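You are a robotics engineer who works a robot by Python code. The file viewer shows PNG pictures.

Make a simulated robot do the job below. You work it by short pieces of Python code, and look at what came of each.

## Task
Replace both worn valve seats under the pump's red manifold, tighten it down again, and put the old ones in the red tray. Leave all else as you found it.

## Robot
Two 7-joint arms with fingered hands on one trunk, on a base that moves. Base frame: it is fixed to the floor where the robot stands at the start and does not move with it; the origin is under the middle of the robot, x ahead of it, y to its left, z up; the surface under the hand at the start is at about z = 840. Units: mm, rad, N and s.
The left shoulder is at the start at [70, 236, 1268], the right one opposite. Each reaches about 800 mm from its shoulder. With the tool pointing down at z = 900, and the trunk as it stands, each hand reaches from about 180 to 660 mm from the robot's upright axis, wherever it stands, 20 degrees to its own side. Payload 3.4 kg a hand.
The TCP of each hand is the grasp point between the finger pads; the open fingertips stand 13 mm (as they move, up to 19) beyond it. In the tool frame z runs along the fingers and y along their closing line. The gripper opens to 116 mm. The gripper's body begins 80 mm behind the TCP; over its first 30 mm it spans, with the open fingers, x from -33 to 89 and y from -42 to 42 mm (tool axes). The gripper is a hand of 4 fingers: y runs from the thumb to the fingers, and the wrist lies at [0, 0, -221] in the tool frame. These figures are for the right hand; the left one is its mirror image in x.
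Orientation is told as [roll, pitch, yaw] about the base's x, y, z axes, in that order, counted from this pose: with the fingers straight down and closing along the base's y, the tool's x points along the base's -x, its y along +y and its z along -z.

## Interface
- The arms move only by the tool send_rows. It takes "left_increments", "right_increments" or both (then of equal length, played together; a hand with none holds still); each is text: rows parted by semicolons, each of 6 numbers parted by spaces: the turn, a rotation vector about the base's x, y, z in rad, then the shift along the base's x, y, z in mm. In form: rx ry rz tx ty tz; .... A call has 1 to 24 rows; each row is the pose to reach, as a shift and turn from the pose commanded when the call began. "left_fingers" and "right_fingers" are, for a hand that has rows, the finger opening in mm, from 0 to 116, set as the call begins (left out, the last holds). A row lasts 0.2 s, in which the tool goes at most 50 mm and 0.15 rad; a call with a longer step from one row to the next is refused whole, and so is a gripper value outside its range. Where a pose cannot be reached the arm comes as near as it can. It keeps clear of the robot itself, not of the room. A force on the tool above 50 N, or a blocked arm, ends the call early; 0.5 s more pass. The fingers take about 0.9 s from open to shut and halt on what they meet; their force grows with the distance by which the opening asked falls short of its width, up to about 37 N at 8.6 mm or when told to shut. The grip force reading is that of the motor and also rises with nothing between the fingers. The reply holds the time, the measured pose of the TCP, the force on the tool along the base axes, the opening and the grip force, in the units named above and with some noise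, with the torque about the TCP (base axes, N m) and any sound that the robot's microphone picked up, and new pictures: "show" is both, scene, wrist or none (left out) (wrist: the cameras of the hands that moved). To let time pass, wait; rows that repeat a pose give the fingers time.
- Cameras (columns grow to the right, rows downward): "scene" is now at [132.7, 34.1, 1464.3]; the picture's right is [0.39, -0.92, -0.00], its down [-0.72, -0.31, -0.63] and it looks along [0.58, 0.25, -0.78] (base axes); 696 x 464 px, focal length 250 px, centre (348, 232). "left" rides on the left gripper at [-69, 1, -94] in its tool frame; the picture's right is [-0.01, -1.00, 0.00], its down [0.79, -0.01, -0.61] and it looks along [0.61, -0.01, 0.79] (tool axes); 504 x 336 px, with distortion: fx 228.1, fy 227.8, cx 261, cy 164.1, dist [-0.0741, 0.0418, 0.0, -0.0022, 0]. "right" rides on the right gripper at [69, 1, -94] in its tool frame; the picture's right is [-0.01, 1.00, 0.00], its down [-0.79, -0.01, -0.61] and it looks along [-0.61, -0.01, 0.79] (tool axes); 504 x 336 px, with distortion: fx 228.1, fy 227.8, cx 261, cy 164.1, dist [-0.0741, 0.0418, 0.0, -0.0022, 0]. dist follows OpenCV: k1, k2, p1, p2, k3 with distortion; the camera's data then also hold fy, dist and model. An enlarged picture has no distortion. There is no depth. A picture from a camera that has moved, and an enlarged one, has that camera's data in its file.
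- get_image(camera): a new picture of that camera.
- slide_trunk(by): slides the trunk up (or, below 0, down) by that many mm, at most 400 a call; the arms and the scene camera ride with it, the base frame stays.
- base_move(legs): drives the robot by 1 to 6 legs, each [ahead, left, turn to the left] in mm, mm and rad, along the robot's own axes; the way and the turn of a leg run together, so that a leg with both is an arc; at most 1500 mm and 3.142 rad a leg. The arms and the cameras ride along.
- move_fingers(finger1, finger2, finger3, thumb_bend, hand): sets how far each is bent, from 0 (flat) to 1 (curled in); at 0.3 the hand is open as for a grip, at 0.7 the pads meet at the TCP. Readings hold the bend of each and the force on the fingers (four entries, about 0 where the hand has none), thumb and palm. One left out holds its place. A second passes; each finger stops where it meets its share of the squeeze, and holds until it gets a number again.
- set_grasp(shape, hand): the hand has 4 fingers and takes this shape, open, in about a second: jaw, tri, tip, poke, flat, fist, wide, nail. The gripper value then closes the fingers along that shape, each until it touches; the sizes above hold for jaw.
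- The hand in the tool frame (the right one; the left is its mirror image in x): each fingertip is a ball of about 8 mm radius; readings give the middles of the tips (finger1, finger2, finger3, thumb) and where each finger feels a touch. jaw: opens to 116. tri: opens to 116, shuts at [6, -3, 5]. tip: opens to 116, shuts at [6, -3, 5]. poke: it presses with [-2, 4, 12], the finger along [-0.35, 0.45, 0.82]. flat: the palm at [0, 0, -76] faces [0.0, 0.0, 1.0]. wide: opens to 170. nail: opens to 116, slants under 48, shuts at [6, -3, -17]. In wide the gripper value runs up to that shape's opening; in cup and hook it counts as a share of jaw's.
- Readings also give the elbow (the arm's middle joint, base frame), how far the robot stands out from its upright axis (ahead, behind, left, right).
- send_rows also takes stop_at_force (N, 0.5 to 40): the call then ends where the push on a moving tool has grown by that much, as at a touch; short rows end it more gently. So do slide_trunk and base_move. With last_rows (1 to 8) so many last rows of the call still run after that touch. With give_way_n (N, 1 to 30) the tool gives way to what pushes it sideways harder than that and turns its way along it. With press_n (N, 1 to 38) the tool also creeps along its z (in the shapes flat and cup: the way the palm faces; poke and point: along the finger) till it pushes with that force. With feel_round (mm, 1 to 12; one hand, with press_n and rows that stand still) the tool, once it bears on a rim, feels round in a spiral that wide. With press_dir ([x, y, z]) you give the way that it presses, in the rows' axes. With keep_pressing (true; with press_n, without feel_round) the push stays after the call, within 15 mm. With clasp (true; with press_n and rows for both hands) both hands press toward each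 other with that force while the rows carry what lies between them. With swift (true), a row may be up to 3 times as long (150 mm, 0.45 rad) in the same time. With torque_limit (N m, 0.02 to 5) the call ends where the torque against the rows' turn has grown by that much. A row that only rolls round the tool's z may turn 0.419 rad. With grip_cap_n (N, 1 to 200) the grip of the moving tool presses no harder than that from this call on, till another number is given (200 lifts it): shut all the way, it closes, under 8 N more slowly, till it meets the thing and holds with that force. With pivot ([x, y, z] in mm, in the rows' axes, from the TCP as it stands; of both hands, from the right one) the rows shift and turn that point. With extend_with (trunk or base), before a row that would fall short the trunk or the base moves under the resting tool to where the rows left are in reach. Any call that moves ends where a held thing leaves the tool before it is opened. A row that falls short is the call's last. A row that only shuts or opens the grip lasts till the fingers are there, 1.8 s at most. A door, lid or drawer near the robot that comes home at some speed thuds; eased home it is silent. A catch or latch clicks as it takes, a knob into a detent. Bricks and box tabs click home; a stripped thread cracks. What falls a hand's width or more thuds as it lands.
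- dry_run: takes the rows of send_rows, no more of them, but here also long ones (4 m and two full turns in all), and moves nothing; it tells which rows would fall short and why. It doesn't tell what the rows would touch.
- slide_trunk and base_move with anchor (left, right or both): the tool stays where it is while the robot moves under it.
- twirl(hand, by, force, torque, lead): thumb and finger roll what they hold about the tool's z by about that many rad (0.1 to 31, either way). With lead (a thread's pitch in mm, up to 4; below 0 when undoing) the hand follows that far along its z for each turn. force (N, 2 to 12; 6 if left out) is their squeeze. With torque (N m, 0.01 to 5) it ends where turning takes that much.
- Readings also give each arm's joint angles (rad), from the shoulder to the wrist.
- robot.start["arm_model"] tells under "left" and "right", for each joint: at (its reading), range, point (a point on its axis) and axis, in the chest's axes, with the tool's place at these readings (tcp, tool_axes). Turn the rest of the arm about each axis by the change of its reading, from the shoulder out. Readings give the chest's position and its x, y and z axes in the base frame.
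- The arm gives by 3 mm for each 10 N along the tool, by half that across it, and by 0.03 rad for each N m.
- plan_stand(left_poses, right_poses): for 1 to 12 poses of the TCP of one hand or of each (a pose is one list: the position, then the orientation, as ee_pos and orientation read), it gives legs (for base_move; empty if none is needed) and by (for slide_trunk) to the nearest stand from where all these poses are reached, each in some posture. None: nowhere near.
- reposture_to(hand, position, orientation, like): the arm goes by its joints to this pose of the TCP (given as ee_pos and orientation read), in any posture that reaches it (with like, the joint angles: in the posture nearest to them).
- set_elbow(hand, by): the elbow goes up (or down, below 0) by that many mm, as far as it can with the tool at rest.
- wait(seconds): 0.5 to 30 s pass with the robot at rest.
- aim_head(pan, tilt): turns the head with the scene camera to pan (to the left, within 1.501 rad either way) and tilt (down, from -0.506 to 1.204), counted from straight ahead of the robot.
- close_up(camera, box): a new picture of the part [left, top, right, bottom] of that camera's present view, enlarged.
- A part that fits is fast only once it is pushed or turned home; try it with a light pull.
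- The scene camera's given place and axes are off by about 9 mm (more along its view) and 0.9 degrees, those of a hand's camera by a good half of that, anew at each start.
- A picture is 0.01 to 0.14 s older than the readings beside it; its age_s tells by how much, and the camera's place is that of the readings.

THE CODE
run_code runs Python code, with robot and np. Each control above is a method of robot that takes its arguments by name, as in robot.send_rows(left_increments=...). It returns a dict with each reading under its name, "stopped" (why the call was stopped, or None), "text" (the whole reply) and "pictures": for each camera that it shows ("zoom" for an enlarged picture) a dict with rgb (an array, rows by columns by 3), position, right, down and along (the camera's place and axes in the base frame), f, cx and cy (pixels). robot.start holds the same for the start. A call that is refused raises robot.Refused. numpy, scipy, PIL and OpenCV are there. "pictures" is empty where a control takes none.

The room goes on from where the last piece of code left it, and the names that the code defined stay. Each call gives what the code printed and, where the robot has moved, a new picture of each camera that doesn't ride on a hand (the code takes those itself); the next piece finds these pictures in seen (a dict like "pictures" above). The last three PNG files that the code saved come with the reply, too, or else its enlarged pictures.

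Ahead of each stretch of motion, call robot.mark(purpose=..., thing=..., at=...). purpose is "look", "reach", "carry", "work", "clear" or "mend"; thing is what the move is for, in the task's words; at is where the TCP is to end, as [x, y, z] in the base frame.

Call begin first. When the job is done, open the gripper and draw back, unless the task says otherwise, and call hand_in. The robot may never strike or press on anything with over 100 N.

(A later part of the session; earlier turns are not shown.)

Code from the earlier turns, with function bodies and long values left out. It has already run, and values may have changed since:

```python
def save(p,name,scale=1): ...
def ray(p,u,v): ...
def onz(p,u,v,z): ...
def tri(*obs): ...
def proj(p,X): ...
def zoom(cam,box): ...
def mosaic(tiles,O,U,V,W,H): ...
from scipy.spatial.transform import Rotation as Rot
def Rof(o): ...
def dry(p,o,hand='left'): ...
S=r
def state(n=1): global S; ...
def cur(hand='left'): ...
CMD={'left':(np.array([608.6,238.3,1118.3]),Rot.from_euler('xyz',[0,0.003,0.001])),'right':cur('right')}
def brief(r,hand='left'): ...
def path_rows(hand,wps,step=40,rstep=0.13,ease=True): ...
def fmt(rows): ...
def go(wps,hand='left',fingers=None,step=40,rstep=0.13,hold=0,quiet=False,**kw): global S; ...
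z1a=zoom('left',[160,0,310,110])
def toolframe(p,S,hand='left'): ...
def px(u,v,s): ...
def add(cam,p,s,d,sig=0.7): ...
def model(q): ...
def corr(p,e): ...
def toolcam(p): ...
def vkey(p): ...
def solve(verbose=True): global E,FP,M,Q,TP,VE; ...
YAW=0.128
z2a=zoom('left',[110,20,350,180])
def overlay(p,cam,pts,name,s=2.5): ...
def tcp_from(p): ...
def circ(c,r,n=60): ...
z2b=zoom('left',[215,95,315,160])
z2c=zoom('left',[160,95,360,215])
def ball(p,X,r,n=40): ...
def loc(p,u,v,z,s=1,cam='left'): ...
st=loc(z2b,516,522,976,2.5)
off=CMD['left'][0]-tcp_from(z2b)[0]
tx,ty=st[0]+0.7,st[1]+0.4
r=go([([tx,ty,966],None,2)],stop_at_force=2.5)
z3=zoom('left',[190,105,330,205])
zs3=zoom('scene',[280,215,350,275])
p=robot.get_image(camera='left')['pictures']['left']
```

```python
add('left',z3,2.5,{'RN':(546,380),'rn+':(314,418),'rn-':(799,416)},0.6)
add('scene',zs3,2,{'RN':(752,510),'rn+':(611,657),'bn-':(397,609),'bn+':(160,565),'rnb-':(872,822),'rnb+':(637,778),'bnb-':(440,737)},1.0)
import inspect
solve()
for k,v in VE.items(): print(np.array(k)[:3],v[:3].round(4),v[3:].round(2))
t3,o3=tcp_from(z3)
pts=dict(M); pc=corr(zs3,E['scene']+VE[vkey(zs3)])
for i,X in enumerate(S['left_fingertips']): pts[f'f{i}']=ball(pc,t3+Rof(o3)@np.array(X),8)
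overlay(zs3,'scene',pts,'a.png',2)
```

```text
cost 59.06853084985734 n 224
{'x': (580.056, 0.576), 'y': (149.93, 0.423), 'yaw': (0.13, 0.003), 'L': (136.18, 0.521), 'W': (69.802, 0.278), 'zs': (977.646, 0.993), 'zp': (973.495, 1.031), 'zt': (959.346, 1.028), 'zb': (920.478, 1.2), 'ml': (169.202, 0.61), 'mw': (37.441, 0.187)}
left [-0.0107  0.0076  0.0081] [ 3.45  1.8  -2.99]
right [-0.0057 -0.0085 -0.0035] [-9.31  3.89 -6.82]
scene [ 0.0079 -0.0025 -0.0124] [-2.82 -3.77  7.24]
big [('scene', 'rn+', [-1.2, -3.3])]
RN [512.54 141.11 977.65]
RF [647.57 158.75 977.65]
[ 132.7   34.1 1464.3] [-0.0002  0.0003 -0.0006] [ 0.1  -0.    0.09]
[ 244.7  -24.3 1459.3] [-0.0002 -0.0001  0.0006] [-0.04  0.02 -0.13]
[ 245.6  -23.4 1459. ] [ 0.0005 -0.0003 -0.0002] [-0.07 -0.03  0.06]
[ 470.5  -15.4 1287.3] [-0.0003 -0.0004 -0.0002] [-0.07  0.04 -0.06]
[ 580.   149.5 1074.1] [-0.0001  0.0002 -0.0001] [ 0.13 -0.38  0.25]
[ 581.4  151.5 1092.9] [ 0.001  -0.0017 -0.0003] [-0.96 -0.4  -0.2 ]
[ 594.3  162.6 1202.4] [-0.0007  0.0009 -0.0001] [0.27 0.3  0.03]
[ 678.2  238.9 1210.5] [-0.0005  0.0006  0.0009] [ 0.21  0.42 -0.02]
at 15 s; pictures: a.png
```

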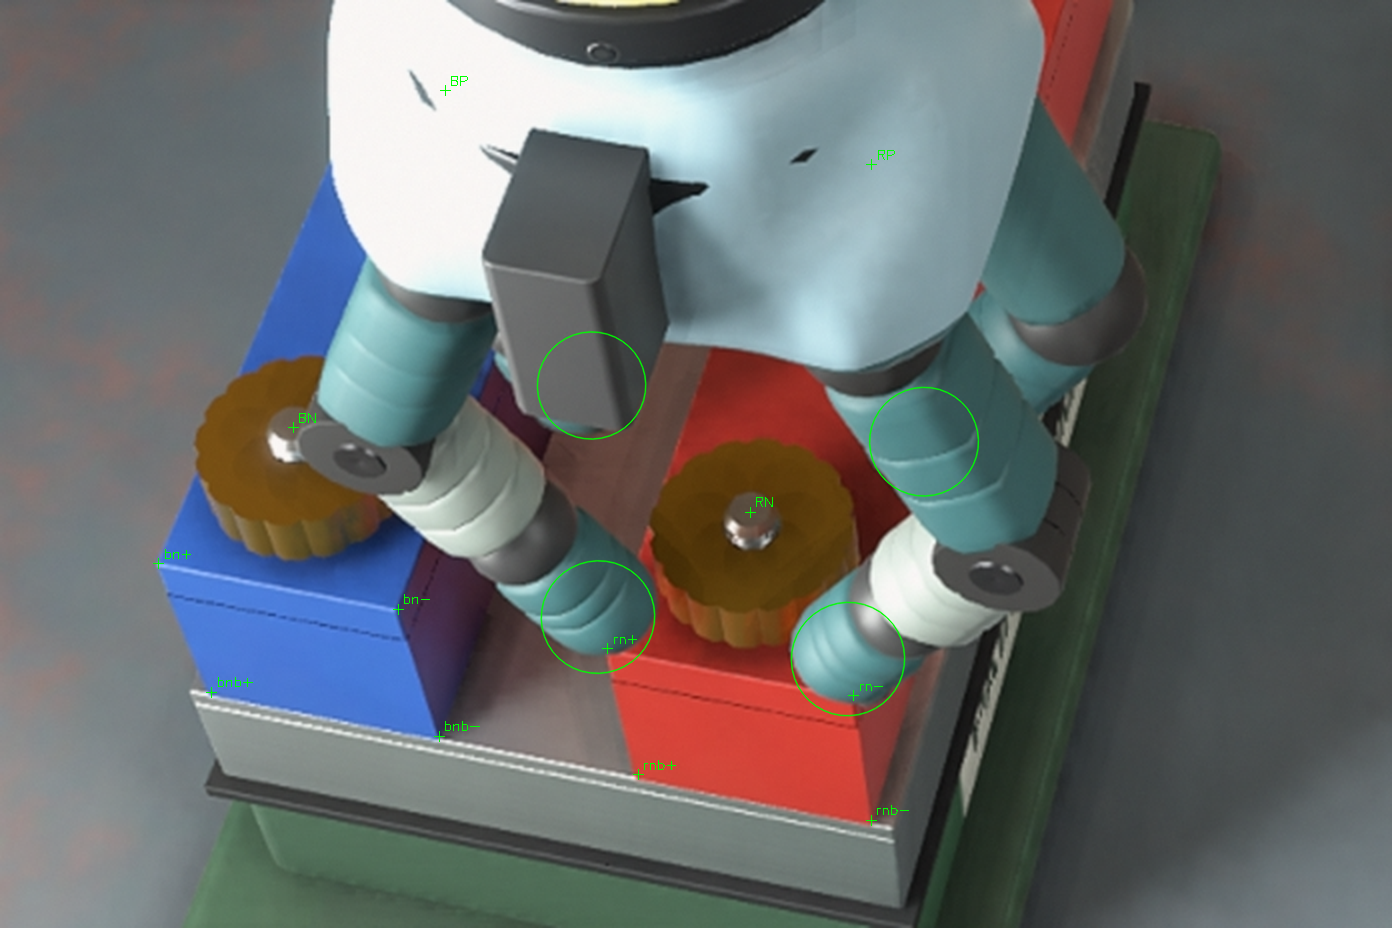

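```python
RY=Rot.from_euler('z',YAW)
CMD['left']=(np.array([tx,ty,980.5]),RY)
r=go([([512.3,140.8,981],)],fingers=26,hold=4)
print(r['left_fingertips'],r['left_bend'],r['left_joint angles'])
z4=zoom('left',[190,105,330,205]); overlay(z4,'left',{'RN':M['RN']},'a.png'); print(tcp_from(z4))
```

```text
t 16.4 stopped: None | ee_pos=[510.9, 140.5, 981.2] orientation=[-0.004, 0.0, 0.129] contact_force=[-0.1, 0.1, 0.3] wrist_torque=[0.03, -0.02, -0.03] grip_width=25.2 gripper_force=0.1 finger forces=[0.0, 0.0, 0.0, 0.0, 0.0, 0.0]
    ["left joints allow a turn about the tool's z of: [2.793, -3.142]"]
[[-19.2, 20.9, 4.5], [19.4, 21.2, 5.5], [18.9, -21.4, 4.8], [-18.5, -20.3, 4.8]] [0.61, 0.61, 0.61, 0.61] [1.408, 1.658, -1.689, 2.48, -1.787, 1.386, -0.204]
(array([512.58856536, 139.82699015, 982.77792939]), array([-0.00288   , -0.00026107,  0.1287342 ]))
at 16 s; pictures: scene, a.png
```

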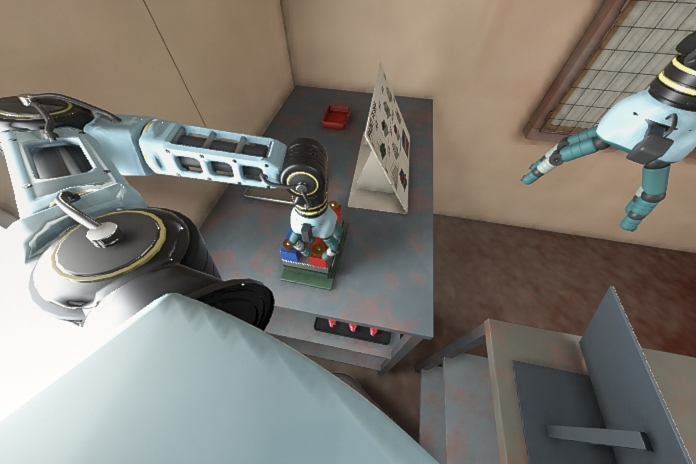

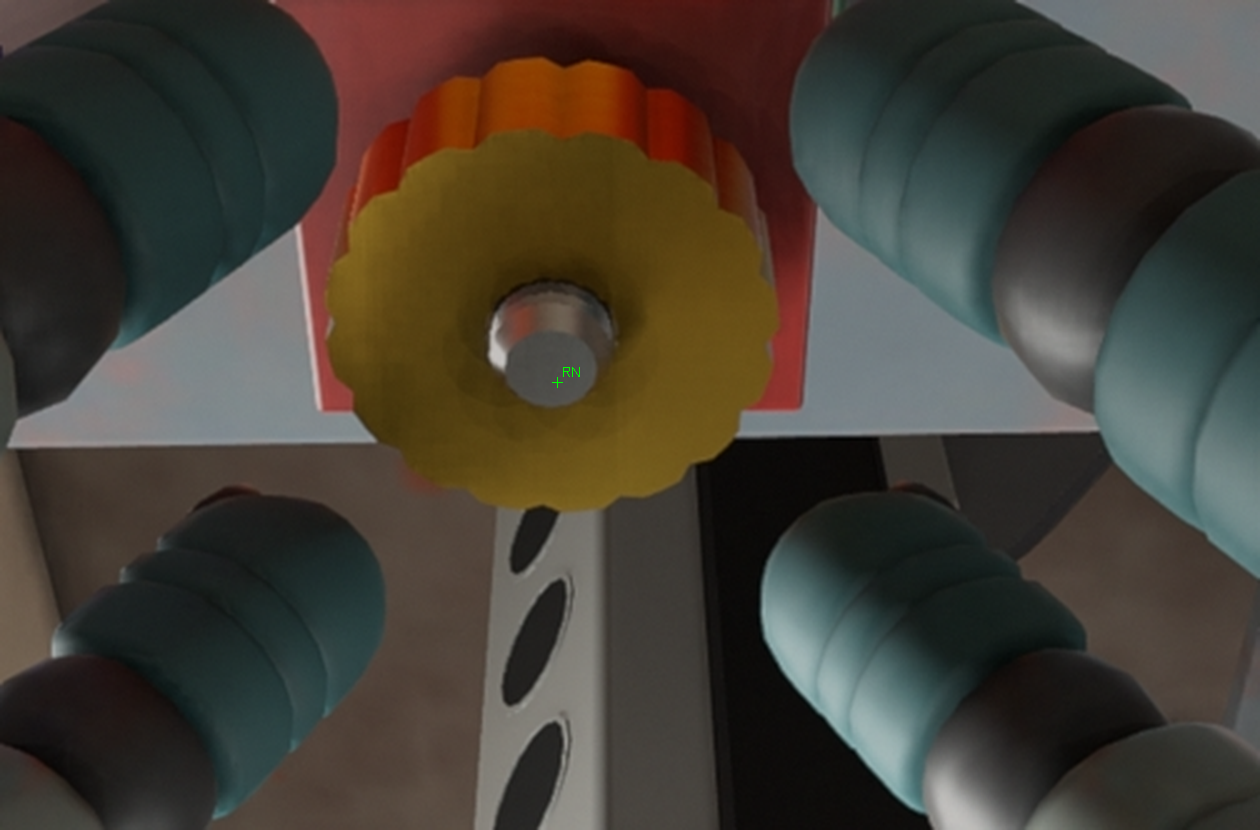

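```python
MOUNT_T=np.array([-69.4,1.1,-93.4])
r=go([([512.3,140.8,967],None,2)],stop_at_force=2)
print(r['left_fingertips'],r['left_bend'],r['left_joint angles'])
z5=zoom('left',[190,105,330,205]); overlay(z5,'left',{'RN':M['RN']},'a.png'); print(tcp_from(z5))
```

```text
t 18.6 stopped: stopped in row 7 (left hand): the force on the tool changed by as much as was asked; the commanded pose now lies on the row's line, as far along as the tool got | ee_pos=[512.8, 139.0, 968.6] orientation=[-0.002, 0.0, 0.129] contact_force=[1.1, 0.3, 0.8] wrist_torque=[0.01, 0.01, 0.01] grip_width=25.0 gripper_force=0.1 finger forces=[0.2, 0.1, 0.1, 0.1, 0.0, 0.1]
    ["left joints allow a turn about the tool's z of: [2.793, -3.142]", "stopped in row 7 (left hand): the force on the tool changed by as much as was asked; the commanded pose now lies on the row's line, as far along as the tool got"]
[[-19.2, 20.9, 4.5], [19.4, 21.2, 5.5], [18.9, -21.4, 4.8], [-18.5, -20.3, 4.8]] [0.61, 0.61, 0.61, 0.61] [1.379, 1.644, -1.709, 2.464, -1.826, 1.353, -0.197]
(array([511.40492734, 139.45098642, 968.38654373]), array([-0.00268742, -0.00180971,  0.12753831]))
at 19 s; pictures: scene, a.png
```

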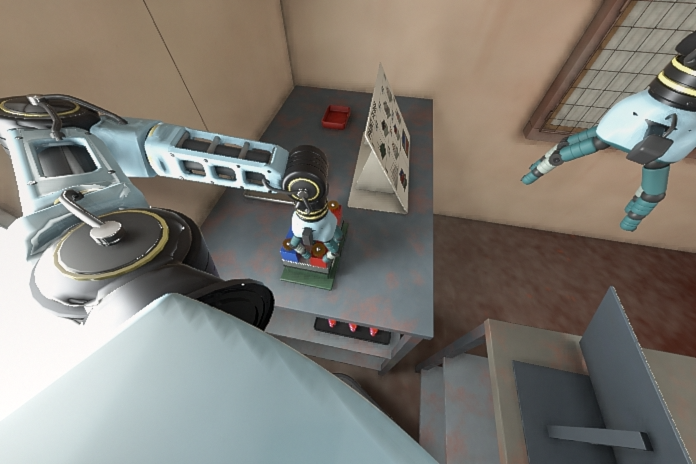

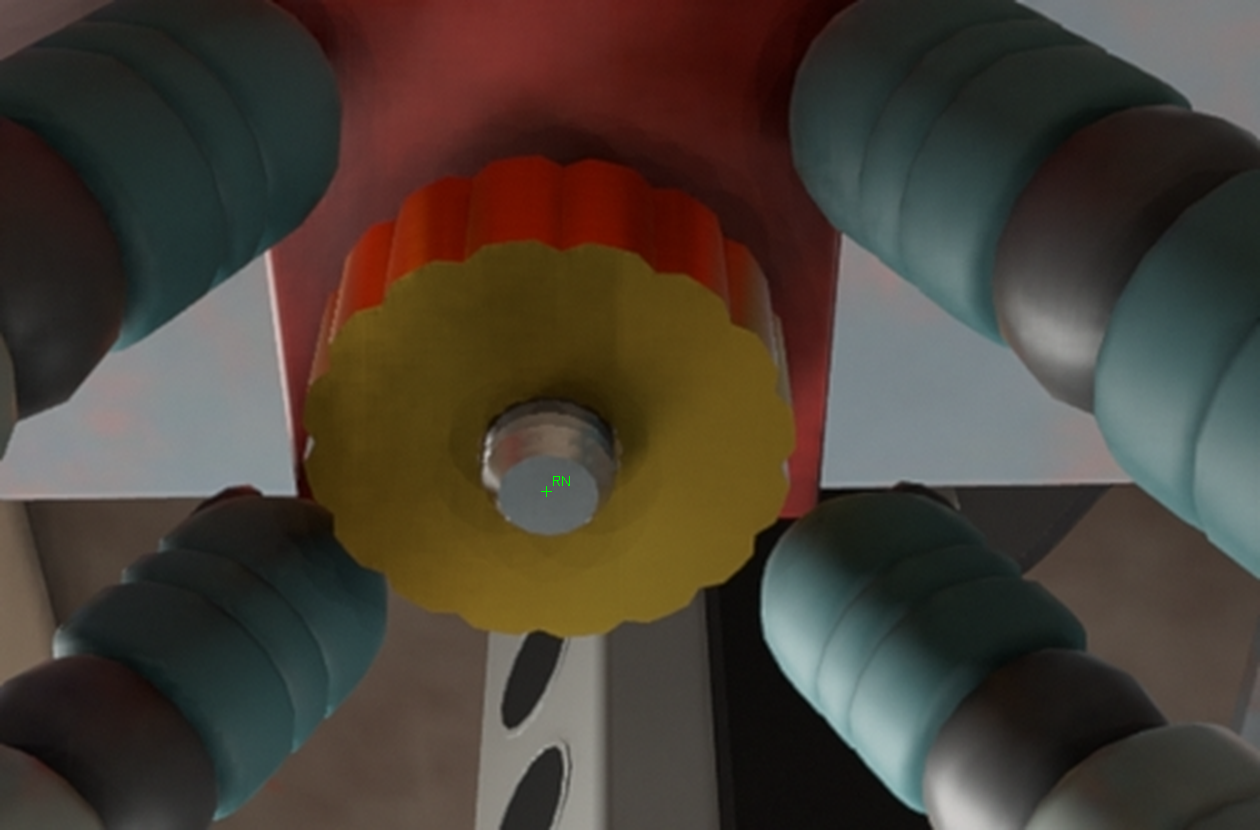

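```python
def intool(p,u,v,zt,s=1): return onz(corr(toolcam(p),E['left']),*px(u,v,s),zt)
MOUNT_T=np.array([-69.5,1.2,-92.3])
print(intool(z5,549,495,-5.8,2.5),intool(z4,552,369,981.6-974.3,2.5))
CMD['left']=(np.array([512.3,140.8,968.5]),RY)
robot.mark(purpose='work',thing='near thumb nut of the red manifold',at=[512.3,141,972])
r=go([([512.3,141.8,970],)])
r=robot.twirl(hand='left',by=-6.28,lead=-1.5,force=8); S=r; brief(r); print(r['left_fingertips'],r['left_joint angles'])
z6=zoom('left',[190,105,330,205]); overlay(z6,'left',{'RN':M['RN']},'a.png'); print(tcp_from(z6))
```

```text
[ 0.71317728  1.52106457 -5.8       ] [0.32998833 1.64899747 7.3       ]
t 19.2 stopped: None | ee_pos=[511.6, 138.6, 971.1] orientation=[-0.002, 0.0, 0.129] contact_force=[-0.4, -0.2, -0.4] wrist_torque=[0.01, -0.02, 0.0] grip_width=25.0 gripper_force=0.2 finger forces=[0.1, 0.0, 0.0, 0.0, 0.1, 0.0]
    ["left joints allow a turn about the tool's z of: [2.793, -3.142]"]
t 36.1 stopped: the grip shut on nothing | ee_pos=[511.1, 141.4, 970.7] orientation=[-0.004, 0.004, -0.226] contact_force=[-0.5, -1.1, -1.1] wrist_torque=[-0.01, 0.03, 0.0] grip_width=0.0 gripper_force=6.0 finger forces=[7.4, 6.0, 7.8, 0.0, 6.4, 0.0]
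    ['fingers rolled: -2.793', 'strokes: 2', 'stopped: the grip shut on nothing']
[[-18.6, 7.8, 4.9], [18.6, 6.2, 4.6], [19.4, -6.8, 4.0], [-18.5, -6.2, 4.5]] [1.082, 1.649, -1.412, 2.464, -1.805, 1.337, -0.555]
(array([512.14489892, 140.21332352, 971.57231652]), array([-0.002434  ,  0.00244463, -0.2271582 ]))
at 36 s; pictures: scene, a.png
```

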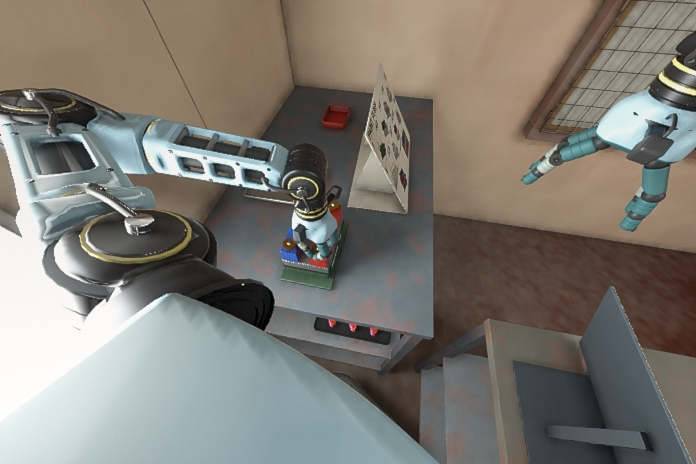

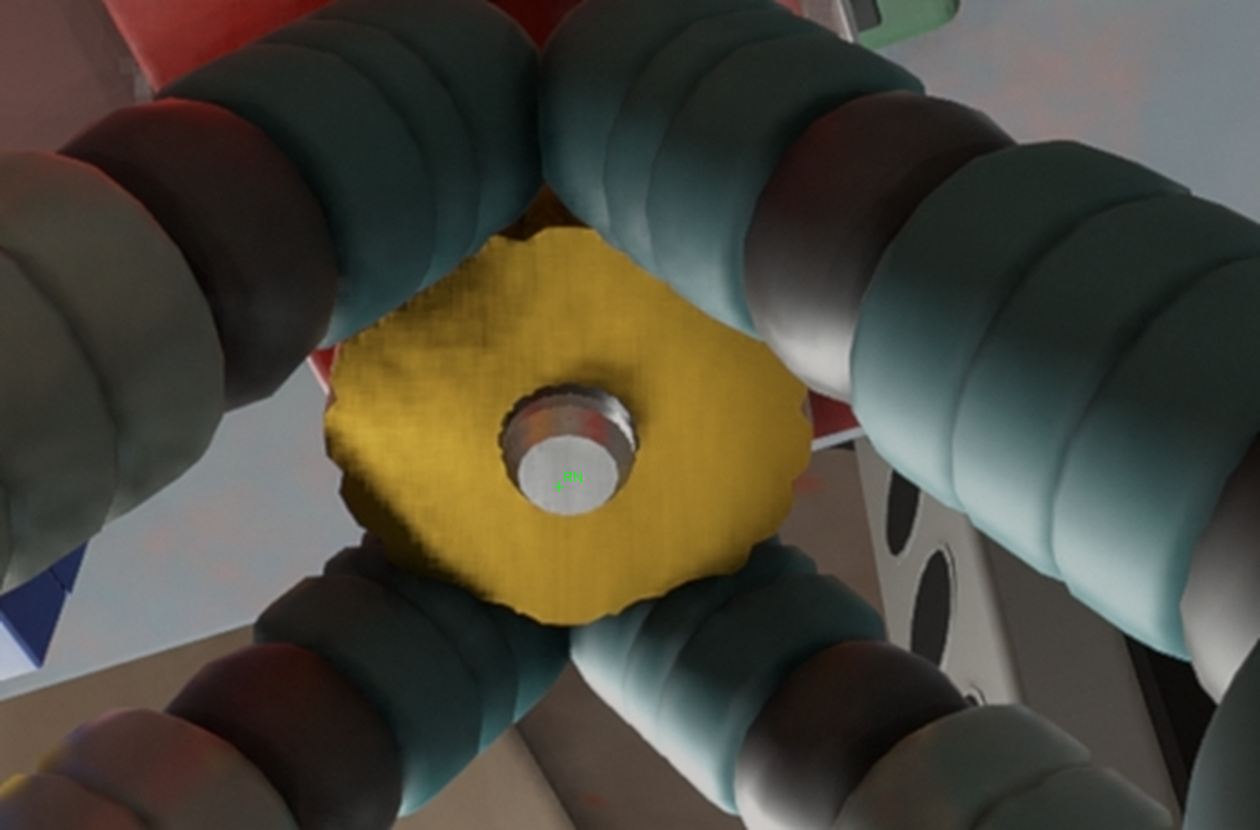

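```python
def roll(ang,dz=0,fingers=None,pre=0,step=0.4,dxy=(0,0),quiet=False,hold=0,**kw):
    """turn about the vertical by ang (ccw from above +), rising dz"""
    global S
    n=int(np.ceil(abs(ang)/step-1e-9))
    rows=[[0,0,0,0,0,0]]*pre+[[0,0,ang*i/n,dxy[0]*i/n,dxy[1]*i/n,dz*i/n] for i in range(1,n+1)]
    rows+=[rows[-1]]*hold
    a={'left_increments':fmt(rows)}
    if fingers is not None: a['left_fingers']=fingers
    r=robot.send_rows(**a,**kw); S=r
    p,rr=CMD['left']
    CMD['left']=(p+[dxy[0],dxy[1],dz],Rot.from_euler('z',ang)*rr) if not r['stopped'] else cur()
    if not quiet: brief(r); print('   j7',r['left_joint angles'])
    return r
print(intool(z6,568,475,971-974.3,2.5))
CMD['left']=(np.array([512.3,141.8,970.7]),Rot.from_euler('z',-0.226))
r=roll(3.2,0.8)
z7=zoom('left',[190,105,330,205]); overlay(z7,'left',{'RN':M['RN']},'a.png'); print(tcp_from(z7))
zs=zoom('scene',[285,215,355,275]); save(zs,'b.png',1.5)
```

```text
[ 1.09042765  0.40828468 -3.3       ]
t 39.1 stopped: None | ee_pos=[511.9, 138.6, 970.2] orientation=[0.0, 0.001, 2.976] contact_force=[2.3, -4.0, -4.3] wrist_torque=[0.0, -0.07, -0.08] grip_width=0.0 gripper_force=36.8 finger forces=[0.0, 0.1, 0.0, 0.0, 0.0, 0.0]
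    ["left joints allow a turn about the tool's z of: [5.585, -0.349]"]
   j7 [0.983, 1.649, -1.311, 2.47, -1.806, 1.335, 2.656]
(array([512.7353825 , 139.06231213, 972.24162436]), array([ 1.78511205e-03, -7.72443039e-04,  2.97424786e+00]))
at 39 s; pictures: scene, a.png, b.png
```

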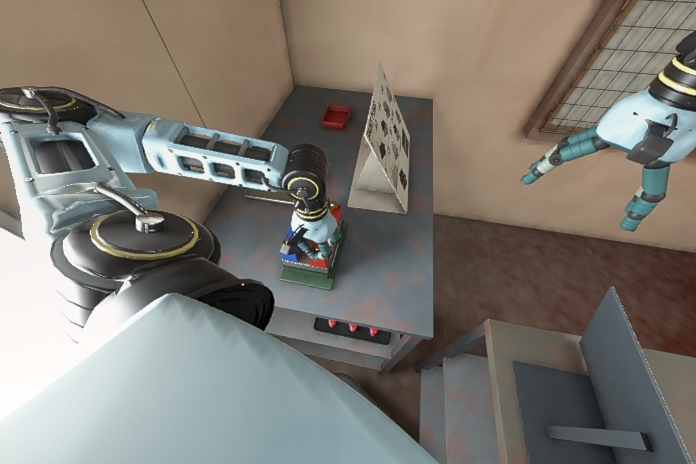

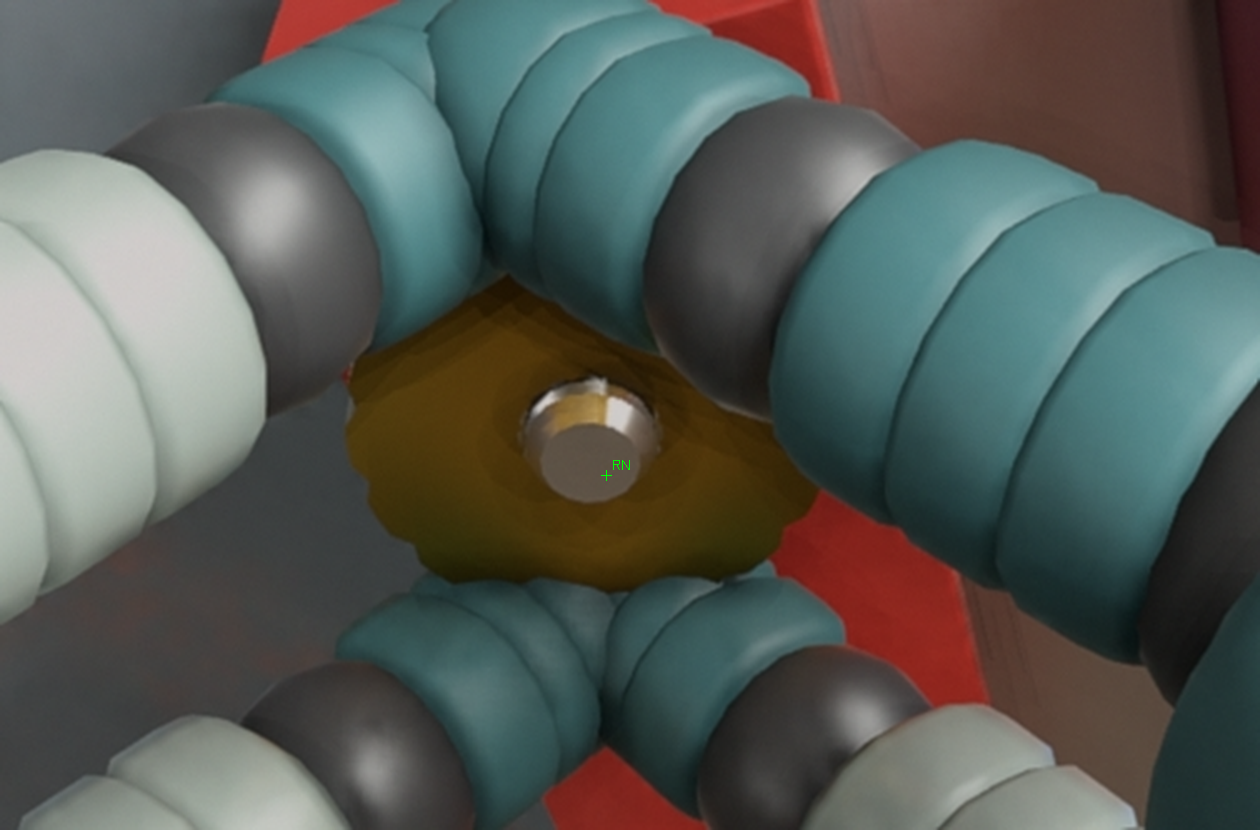

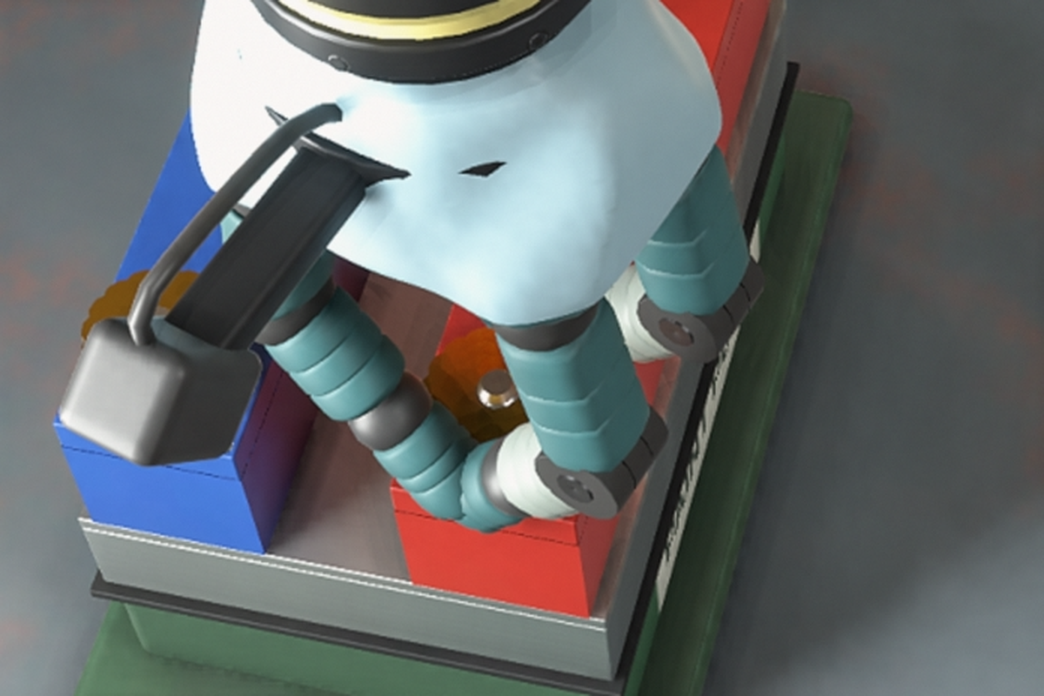

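```python
print(S['left_fingertips'],S['left_bend']); print([l for l in S['text'].split('\n') if 'touch' in l])
def tipov(z,tips,name,extra={}):
    tc=toolcam(z); pts={str(i):ball(corr(tc,E['left']),X,8) for i,X in enumerate(tips)}; pts.update(extra)
    overlay(tc,'left',pts,name)
tipov(z6,[[-18.6, 7.8, 4.9], [18.6, 6.2, 4.6], [19.4, -6.8, 4.0], [-18.5, -6.2, 4.5]],'a.png',{'n':circ([1.1,0.4,2.6],15.2),'h':circ([1.1,0.4,2.6],4.1)})
z8=zoom('left',[175,90,345,215])
tipov(z8,S['left_fingertips'],'b.png')
z9=zoom('left',[240,150,285,185]); save(z9,'c.png',2)
```

```text
[[-18.7, 5.2, 4.7], [18.4, 1.3, 0.1], [19.1, -3.9, 4.7], [-20.4, 1.5, 0.1]] [0.71, 0.74, 0.72, 0.77]
[]
at 39 s; pictures: a.png, b.png, c.png
```

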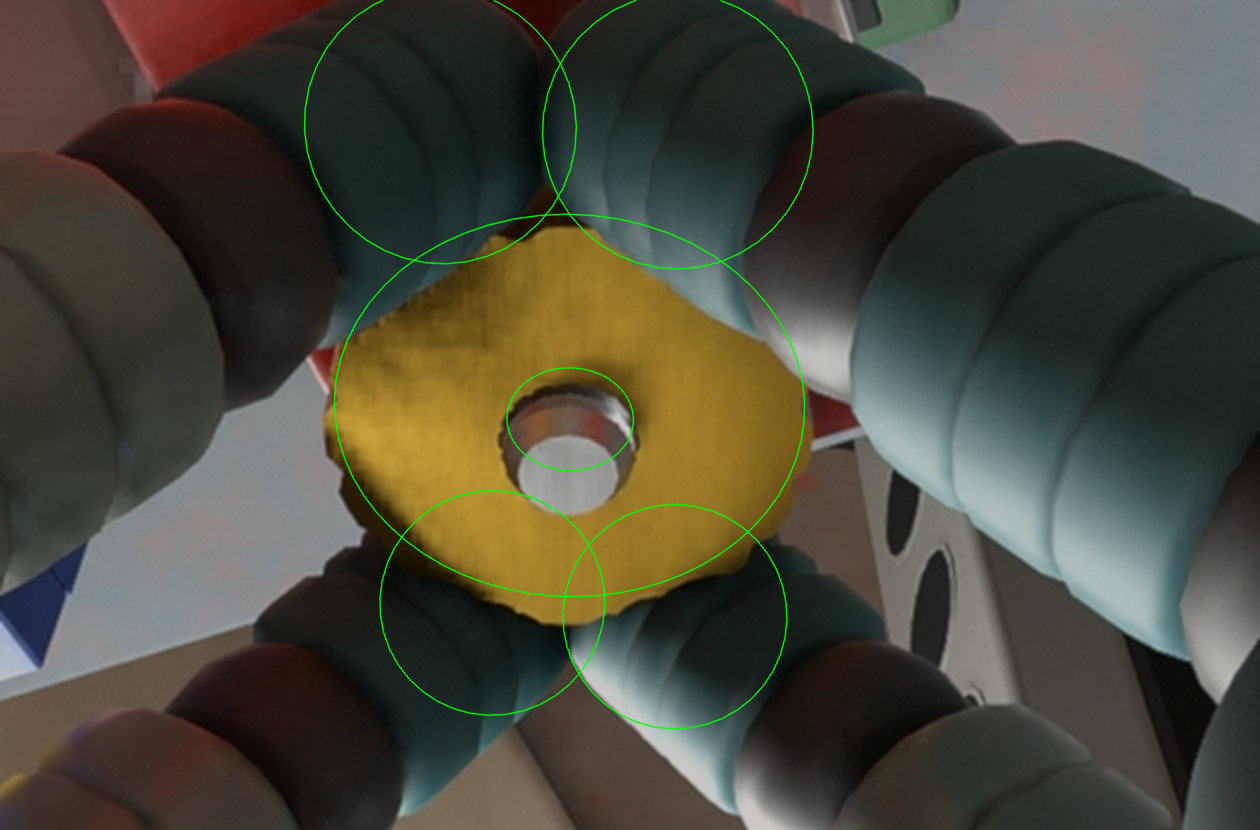

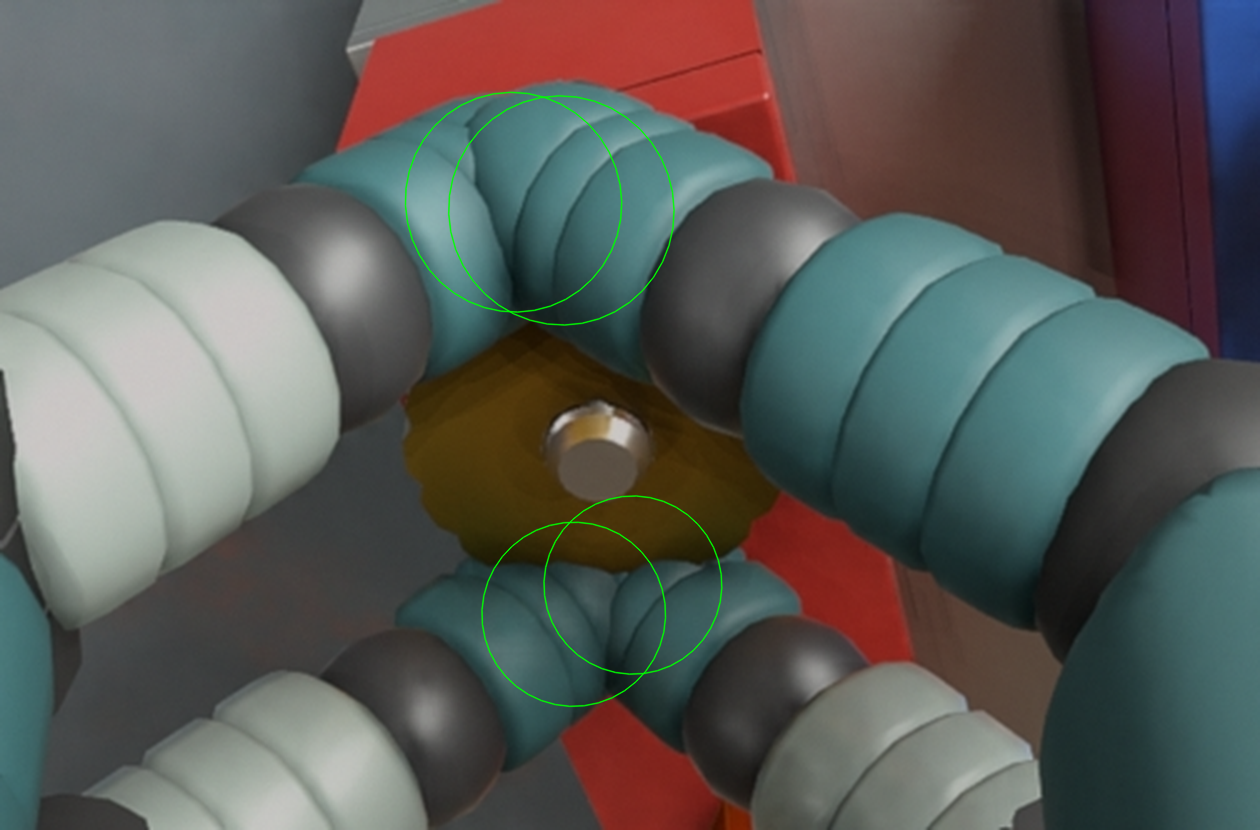

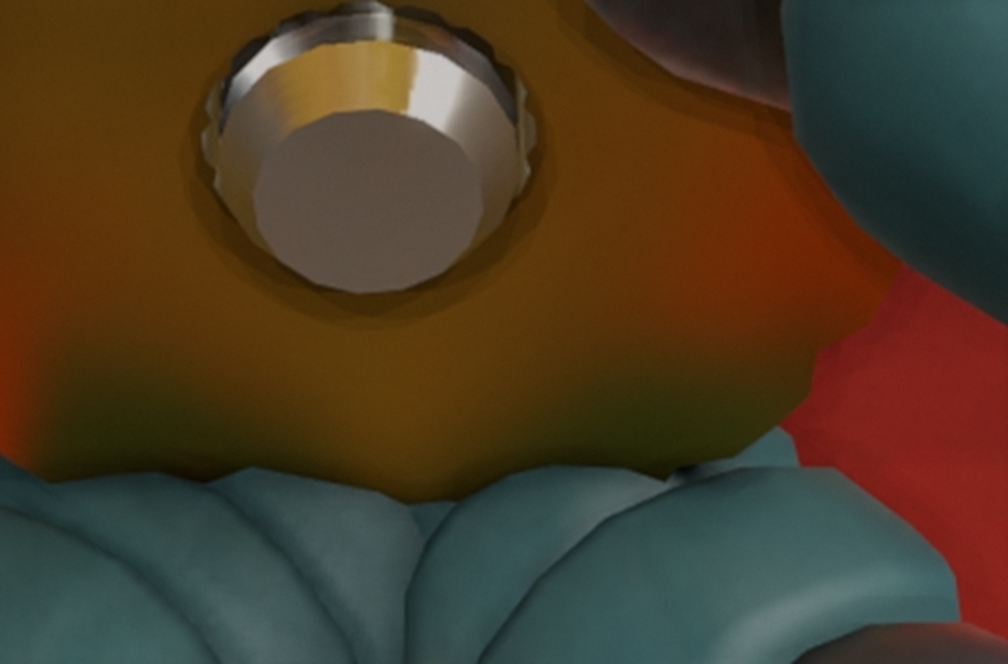

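```python
r=roll(-5.5,0,fingers=26,pre=3)
def stud(show=None):
    z=zoom('left',[238,150,288,190])
    if show: save(z,show,2)
    return z
zA=zoom('left',[190,105,330,205]); save(zA,'a.png',2.5)
def grip(w,n=3,quiet=False,**kw):
    global S
    r=robot.send_rows(left_increments=fmt([[0]*6]*n),left_fingers=w,**kw); S=r
    if not quiet: brief(r); print('   ',r['left_fingertips'],[l for l in r['text'].split('\n') if 'touch' in l])
    return r
for w in (11,7,3):
    r=grip(w,1)
    if max(r['left_finger forces'])>6: break
zB=zoom('left',[190,105,330,205]); tipov(zB,S['left_fingertips'],'b.png')
```

```text
t 44.5 stopped: None | ee_pos=[511.0, 140.9, 971.3] orientation=[-0.001, -0.004, -2.528] contact_force=[-0.3, -0.2, 0.3] wrist_torque=[-0.02, -0.02, 0.02] grip_width=25.7 gripper_force=0.0 finger forces=[0.0, 0.1, 0.0, 0.0, 0.0, 0.0]
    ["left joints allow a turn about the tool's z of: [0.0, -5.76]"]
   j7 [0.958, 1.653, -1.285, 2.471, -1.799, 1.333, -2.848]
t 45.8 stopped: None | ee_pos=[510.7, 140.0, 971.8] orientation=[0.0, -0.001, -2.524] contact_force=[1.3, 0.6, 0.1] wrist_torque=[0.0, 0.02, 0.01] grip_width=10.2 gripper_force=0.0 finger forces=[0.4, 1.7, 1.3, 0.1, 0.3, 0.1]
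    ["left joints allow a turn about the tool's z of: [0.0, -5.76]"]
    [[-19.8, 12.1, 3.6], [18.8, 11.8, 4.1], [19.3, -12.0, 4.7], [-19.0, -10.8, 4.7]] ['left_touch: [[-12.1, 8.7, 4.0], [12.2, 9.7, 4.6], [12.7, -8.5, 3.6], -]']
t 46.8 stopped: None | ee_pos=[512.3, 140.6, 970.6] orientation=[0.001, -0.003, -2.524] contact_force=[3.7, 1.4, 0.4] wrist_torque=[0.0, 0.0, -0.01] grip_width=5.9 gripper_force=3.5 finger forces=[9.5, 8.8, 10.1, 0.1, 5.9, 0.0]
    ["left joints allow a turn about the tool's z of: [0.0, -5.76]"]
    [[-19.0, 5.9, 2.2], [19.1, 5.6, 1.6], [18.8, -6.1, 2.1], [-18.9, -5.8, 2.4]] ['left_touch: [[-13.3, 4.1, 1.9], [12.6, 4.0, 1.9], [13.3, -5.1, 1.7], [-13.9, -3.9, 1.4]]']
at 47 s; pictures: scene, a.png, b.png
```

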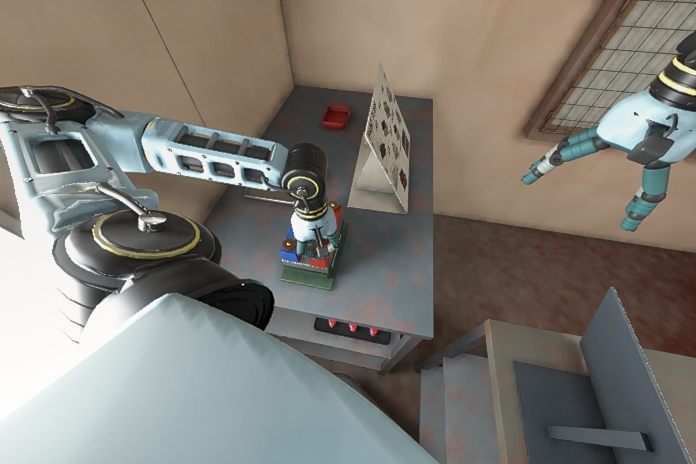

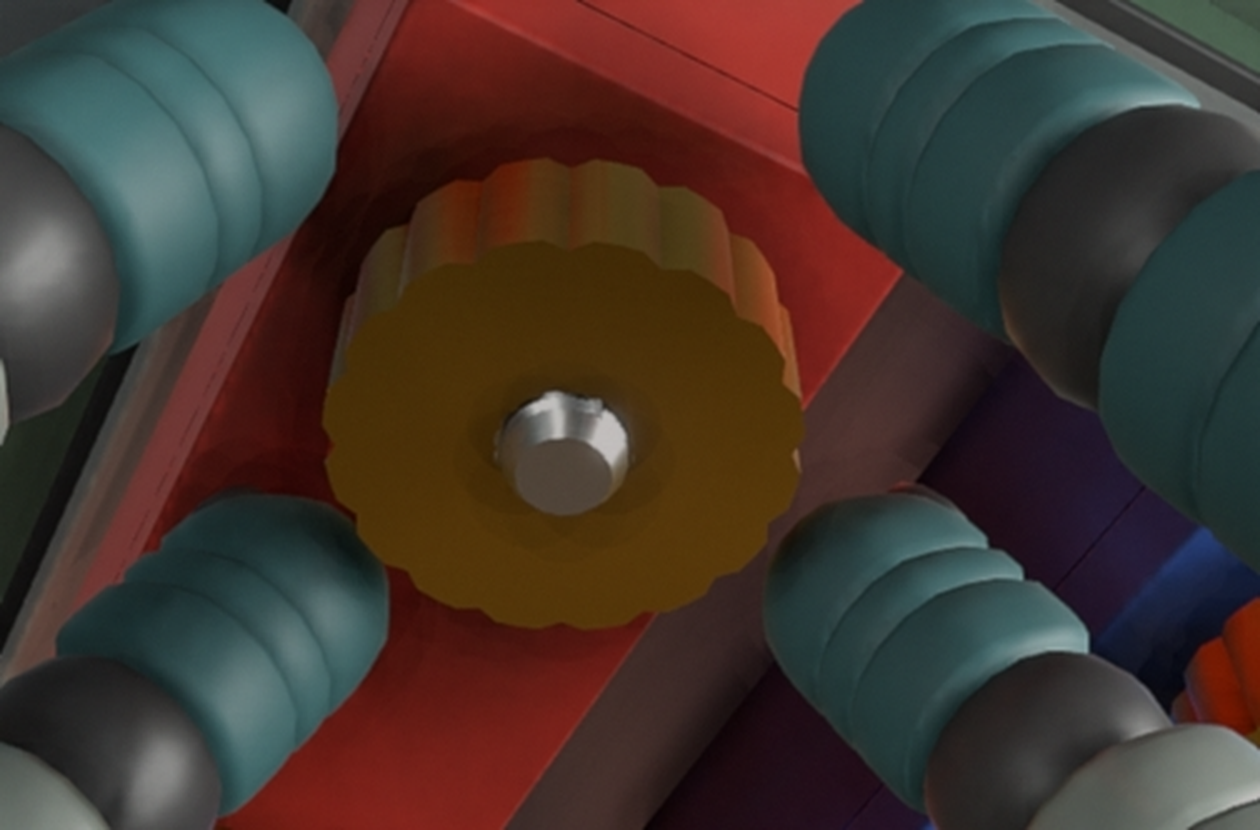

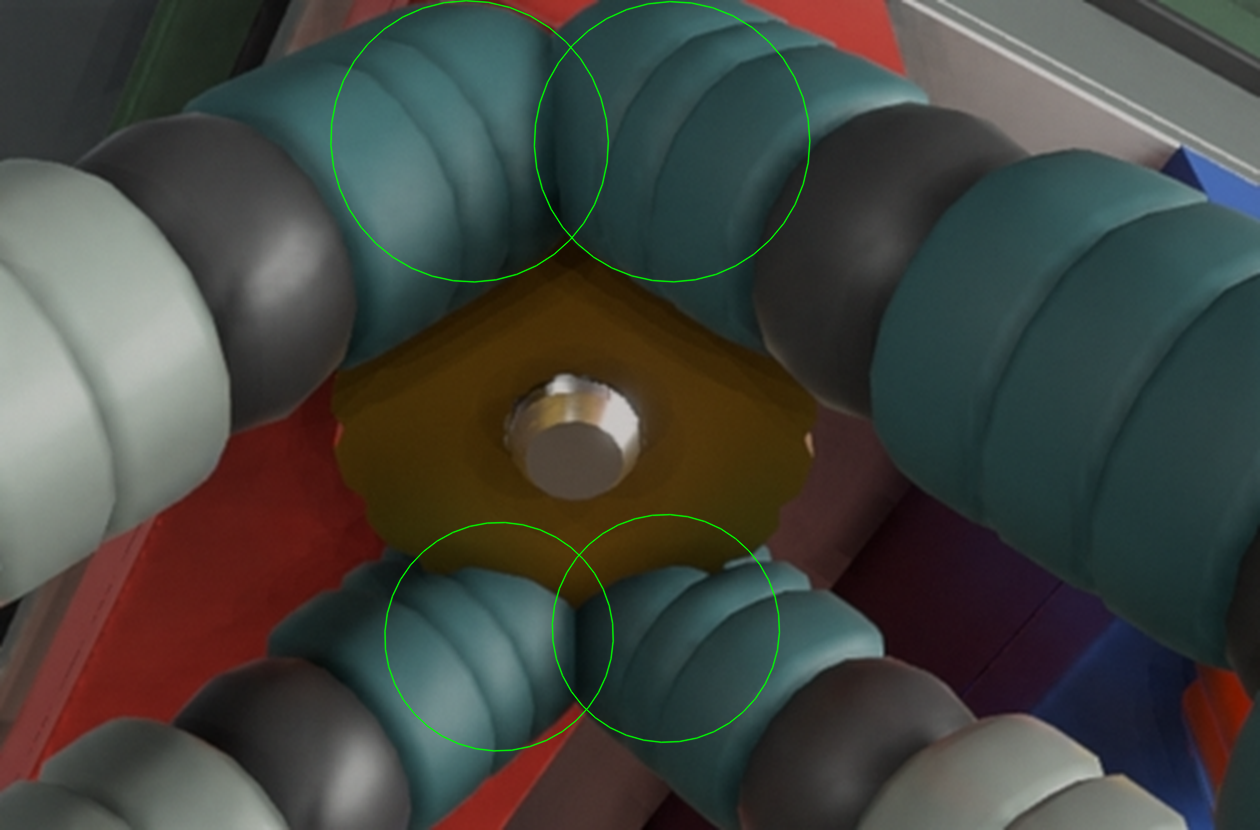

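```python
CMD['left']=(np.array([512.3,141.8,971.3]),CMD['left'][1])
r=roll(5.6,1.2)
r=roll(-5.6,-1.4,fingers=24,pre=1,quiet=True)
zC=zoom('left',[190,105,330,205]); save(zC,'a.png',2.5); print(tcp_from(zC))
for i in range(2):
    r=roll(5.6,1.2,fingers=7,pre=1)
    r=roll(-5.6,-0.8,fingers=24,pre=1,quiet=True)
zD=zoom('left',[190,105,330,205]); save(zD,'b.png',2.5); print(tcp_from(zD))
```

```text
t 50.1 stopped: None | ee_pos=[511.4, 140.8, 974.1] orientation=[-0.006, 0.0, 3.083] contact_force=[2.9, 0.3, 2.4] wrist_torque=[-0.01, -0.01, -0.04] grip_width=6.6 gripper_force=1.1 finger forces=[3.9, 3.6, 3.2, 0.1, 0.4, 0.0]
    ["left joints allow a turn about the tool's z of: [5.76, -0.175]"]
   j7 [0.826, 1.653, -1.147, 2.473, -1.794, 1.337, 2.768]
(array([510.69858324, 140.49962885, 973.09496228]), array([-0.00286395, -0.0029773 , -2.52911983]))
t 59.4 stopped: None | ee_pos=[511.0, 140.9, 972.9] orientation=[-0.007, -0.001, 3.081] contact_force=[1.6, -0.2, 2.3] wrist_torque=[0.01, 0.0, -0.04] grip_width=6.8 gripper_force=1.0 finger forces=[3.6, 1.8, 3.7, 0.1, 1.1, 0.0]
    ["left joints allow a turn about the tool's z of: [5.76, -0.175]"]
   j7 [0.576, 1.663, -0.908, 2.47, -1.789, 1.312, 2.77]
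t 67.5 stopped: None | ee_pos=[511.8, 140.4, 974.5] orientation=[-0.001, -0.002, 3.081] contact_force=[1.9, 0.6, 3.3] wrist_torque=[0.0, -0.04, -0.03] grip_width=5.7 gripper_force=0.4 finger forces=[3.2, 2.3, 4.1, 0.1, 1.0, 0.1]
    ["left joints allow a turn about the tool's z of: [5.76, -0.175]"]
   j7 [0.553, 1.674, -0.878, 2.471, -1.775, 1.306, 2.768]
(array([510.97146776, 140.98739155, 973.05296356]), array([-4.38510617e-03, -2.25376664e-03, -2.52666496e+00]))
at 72 s; pictures: scene, a.png, b.png
```

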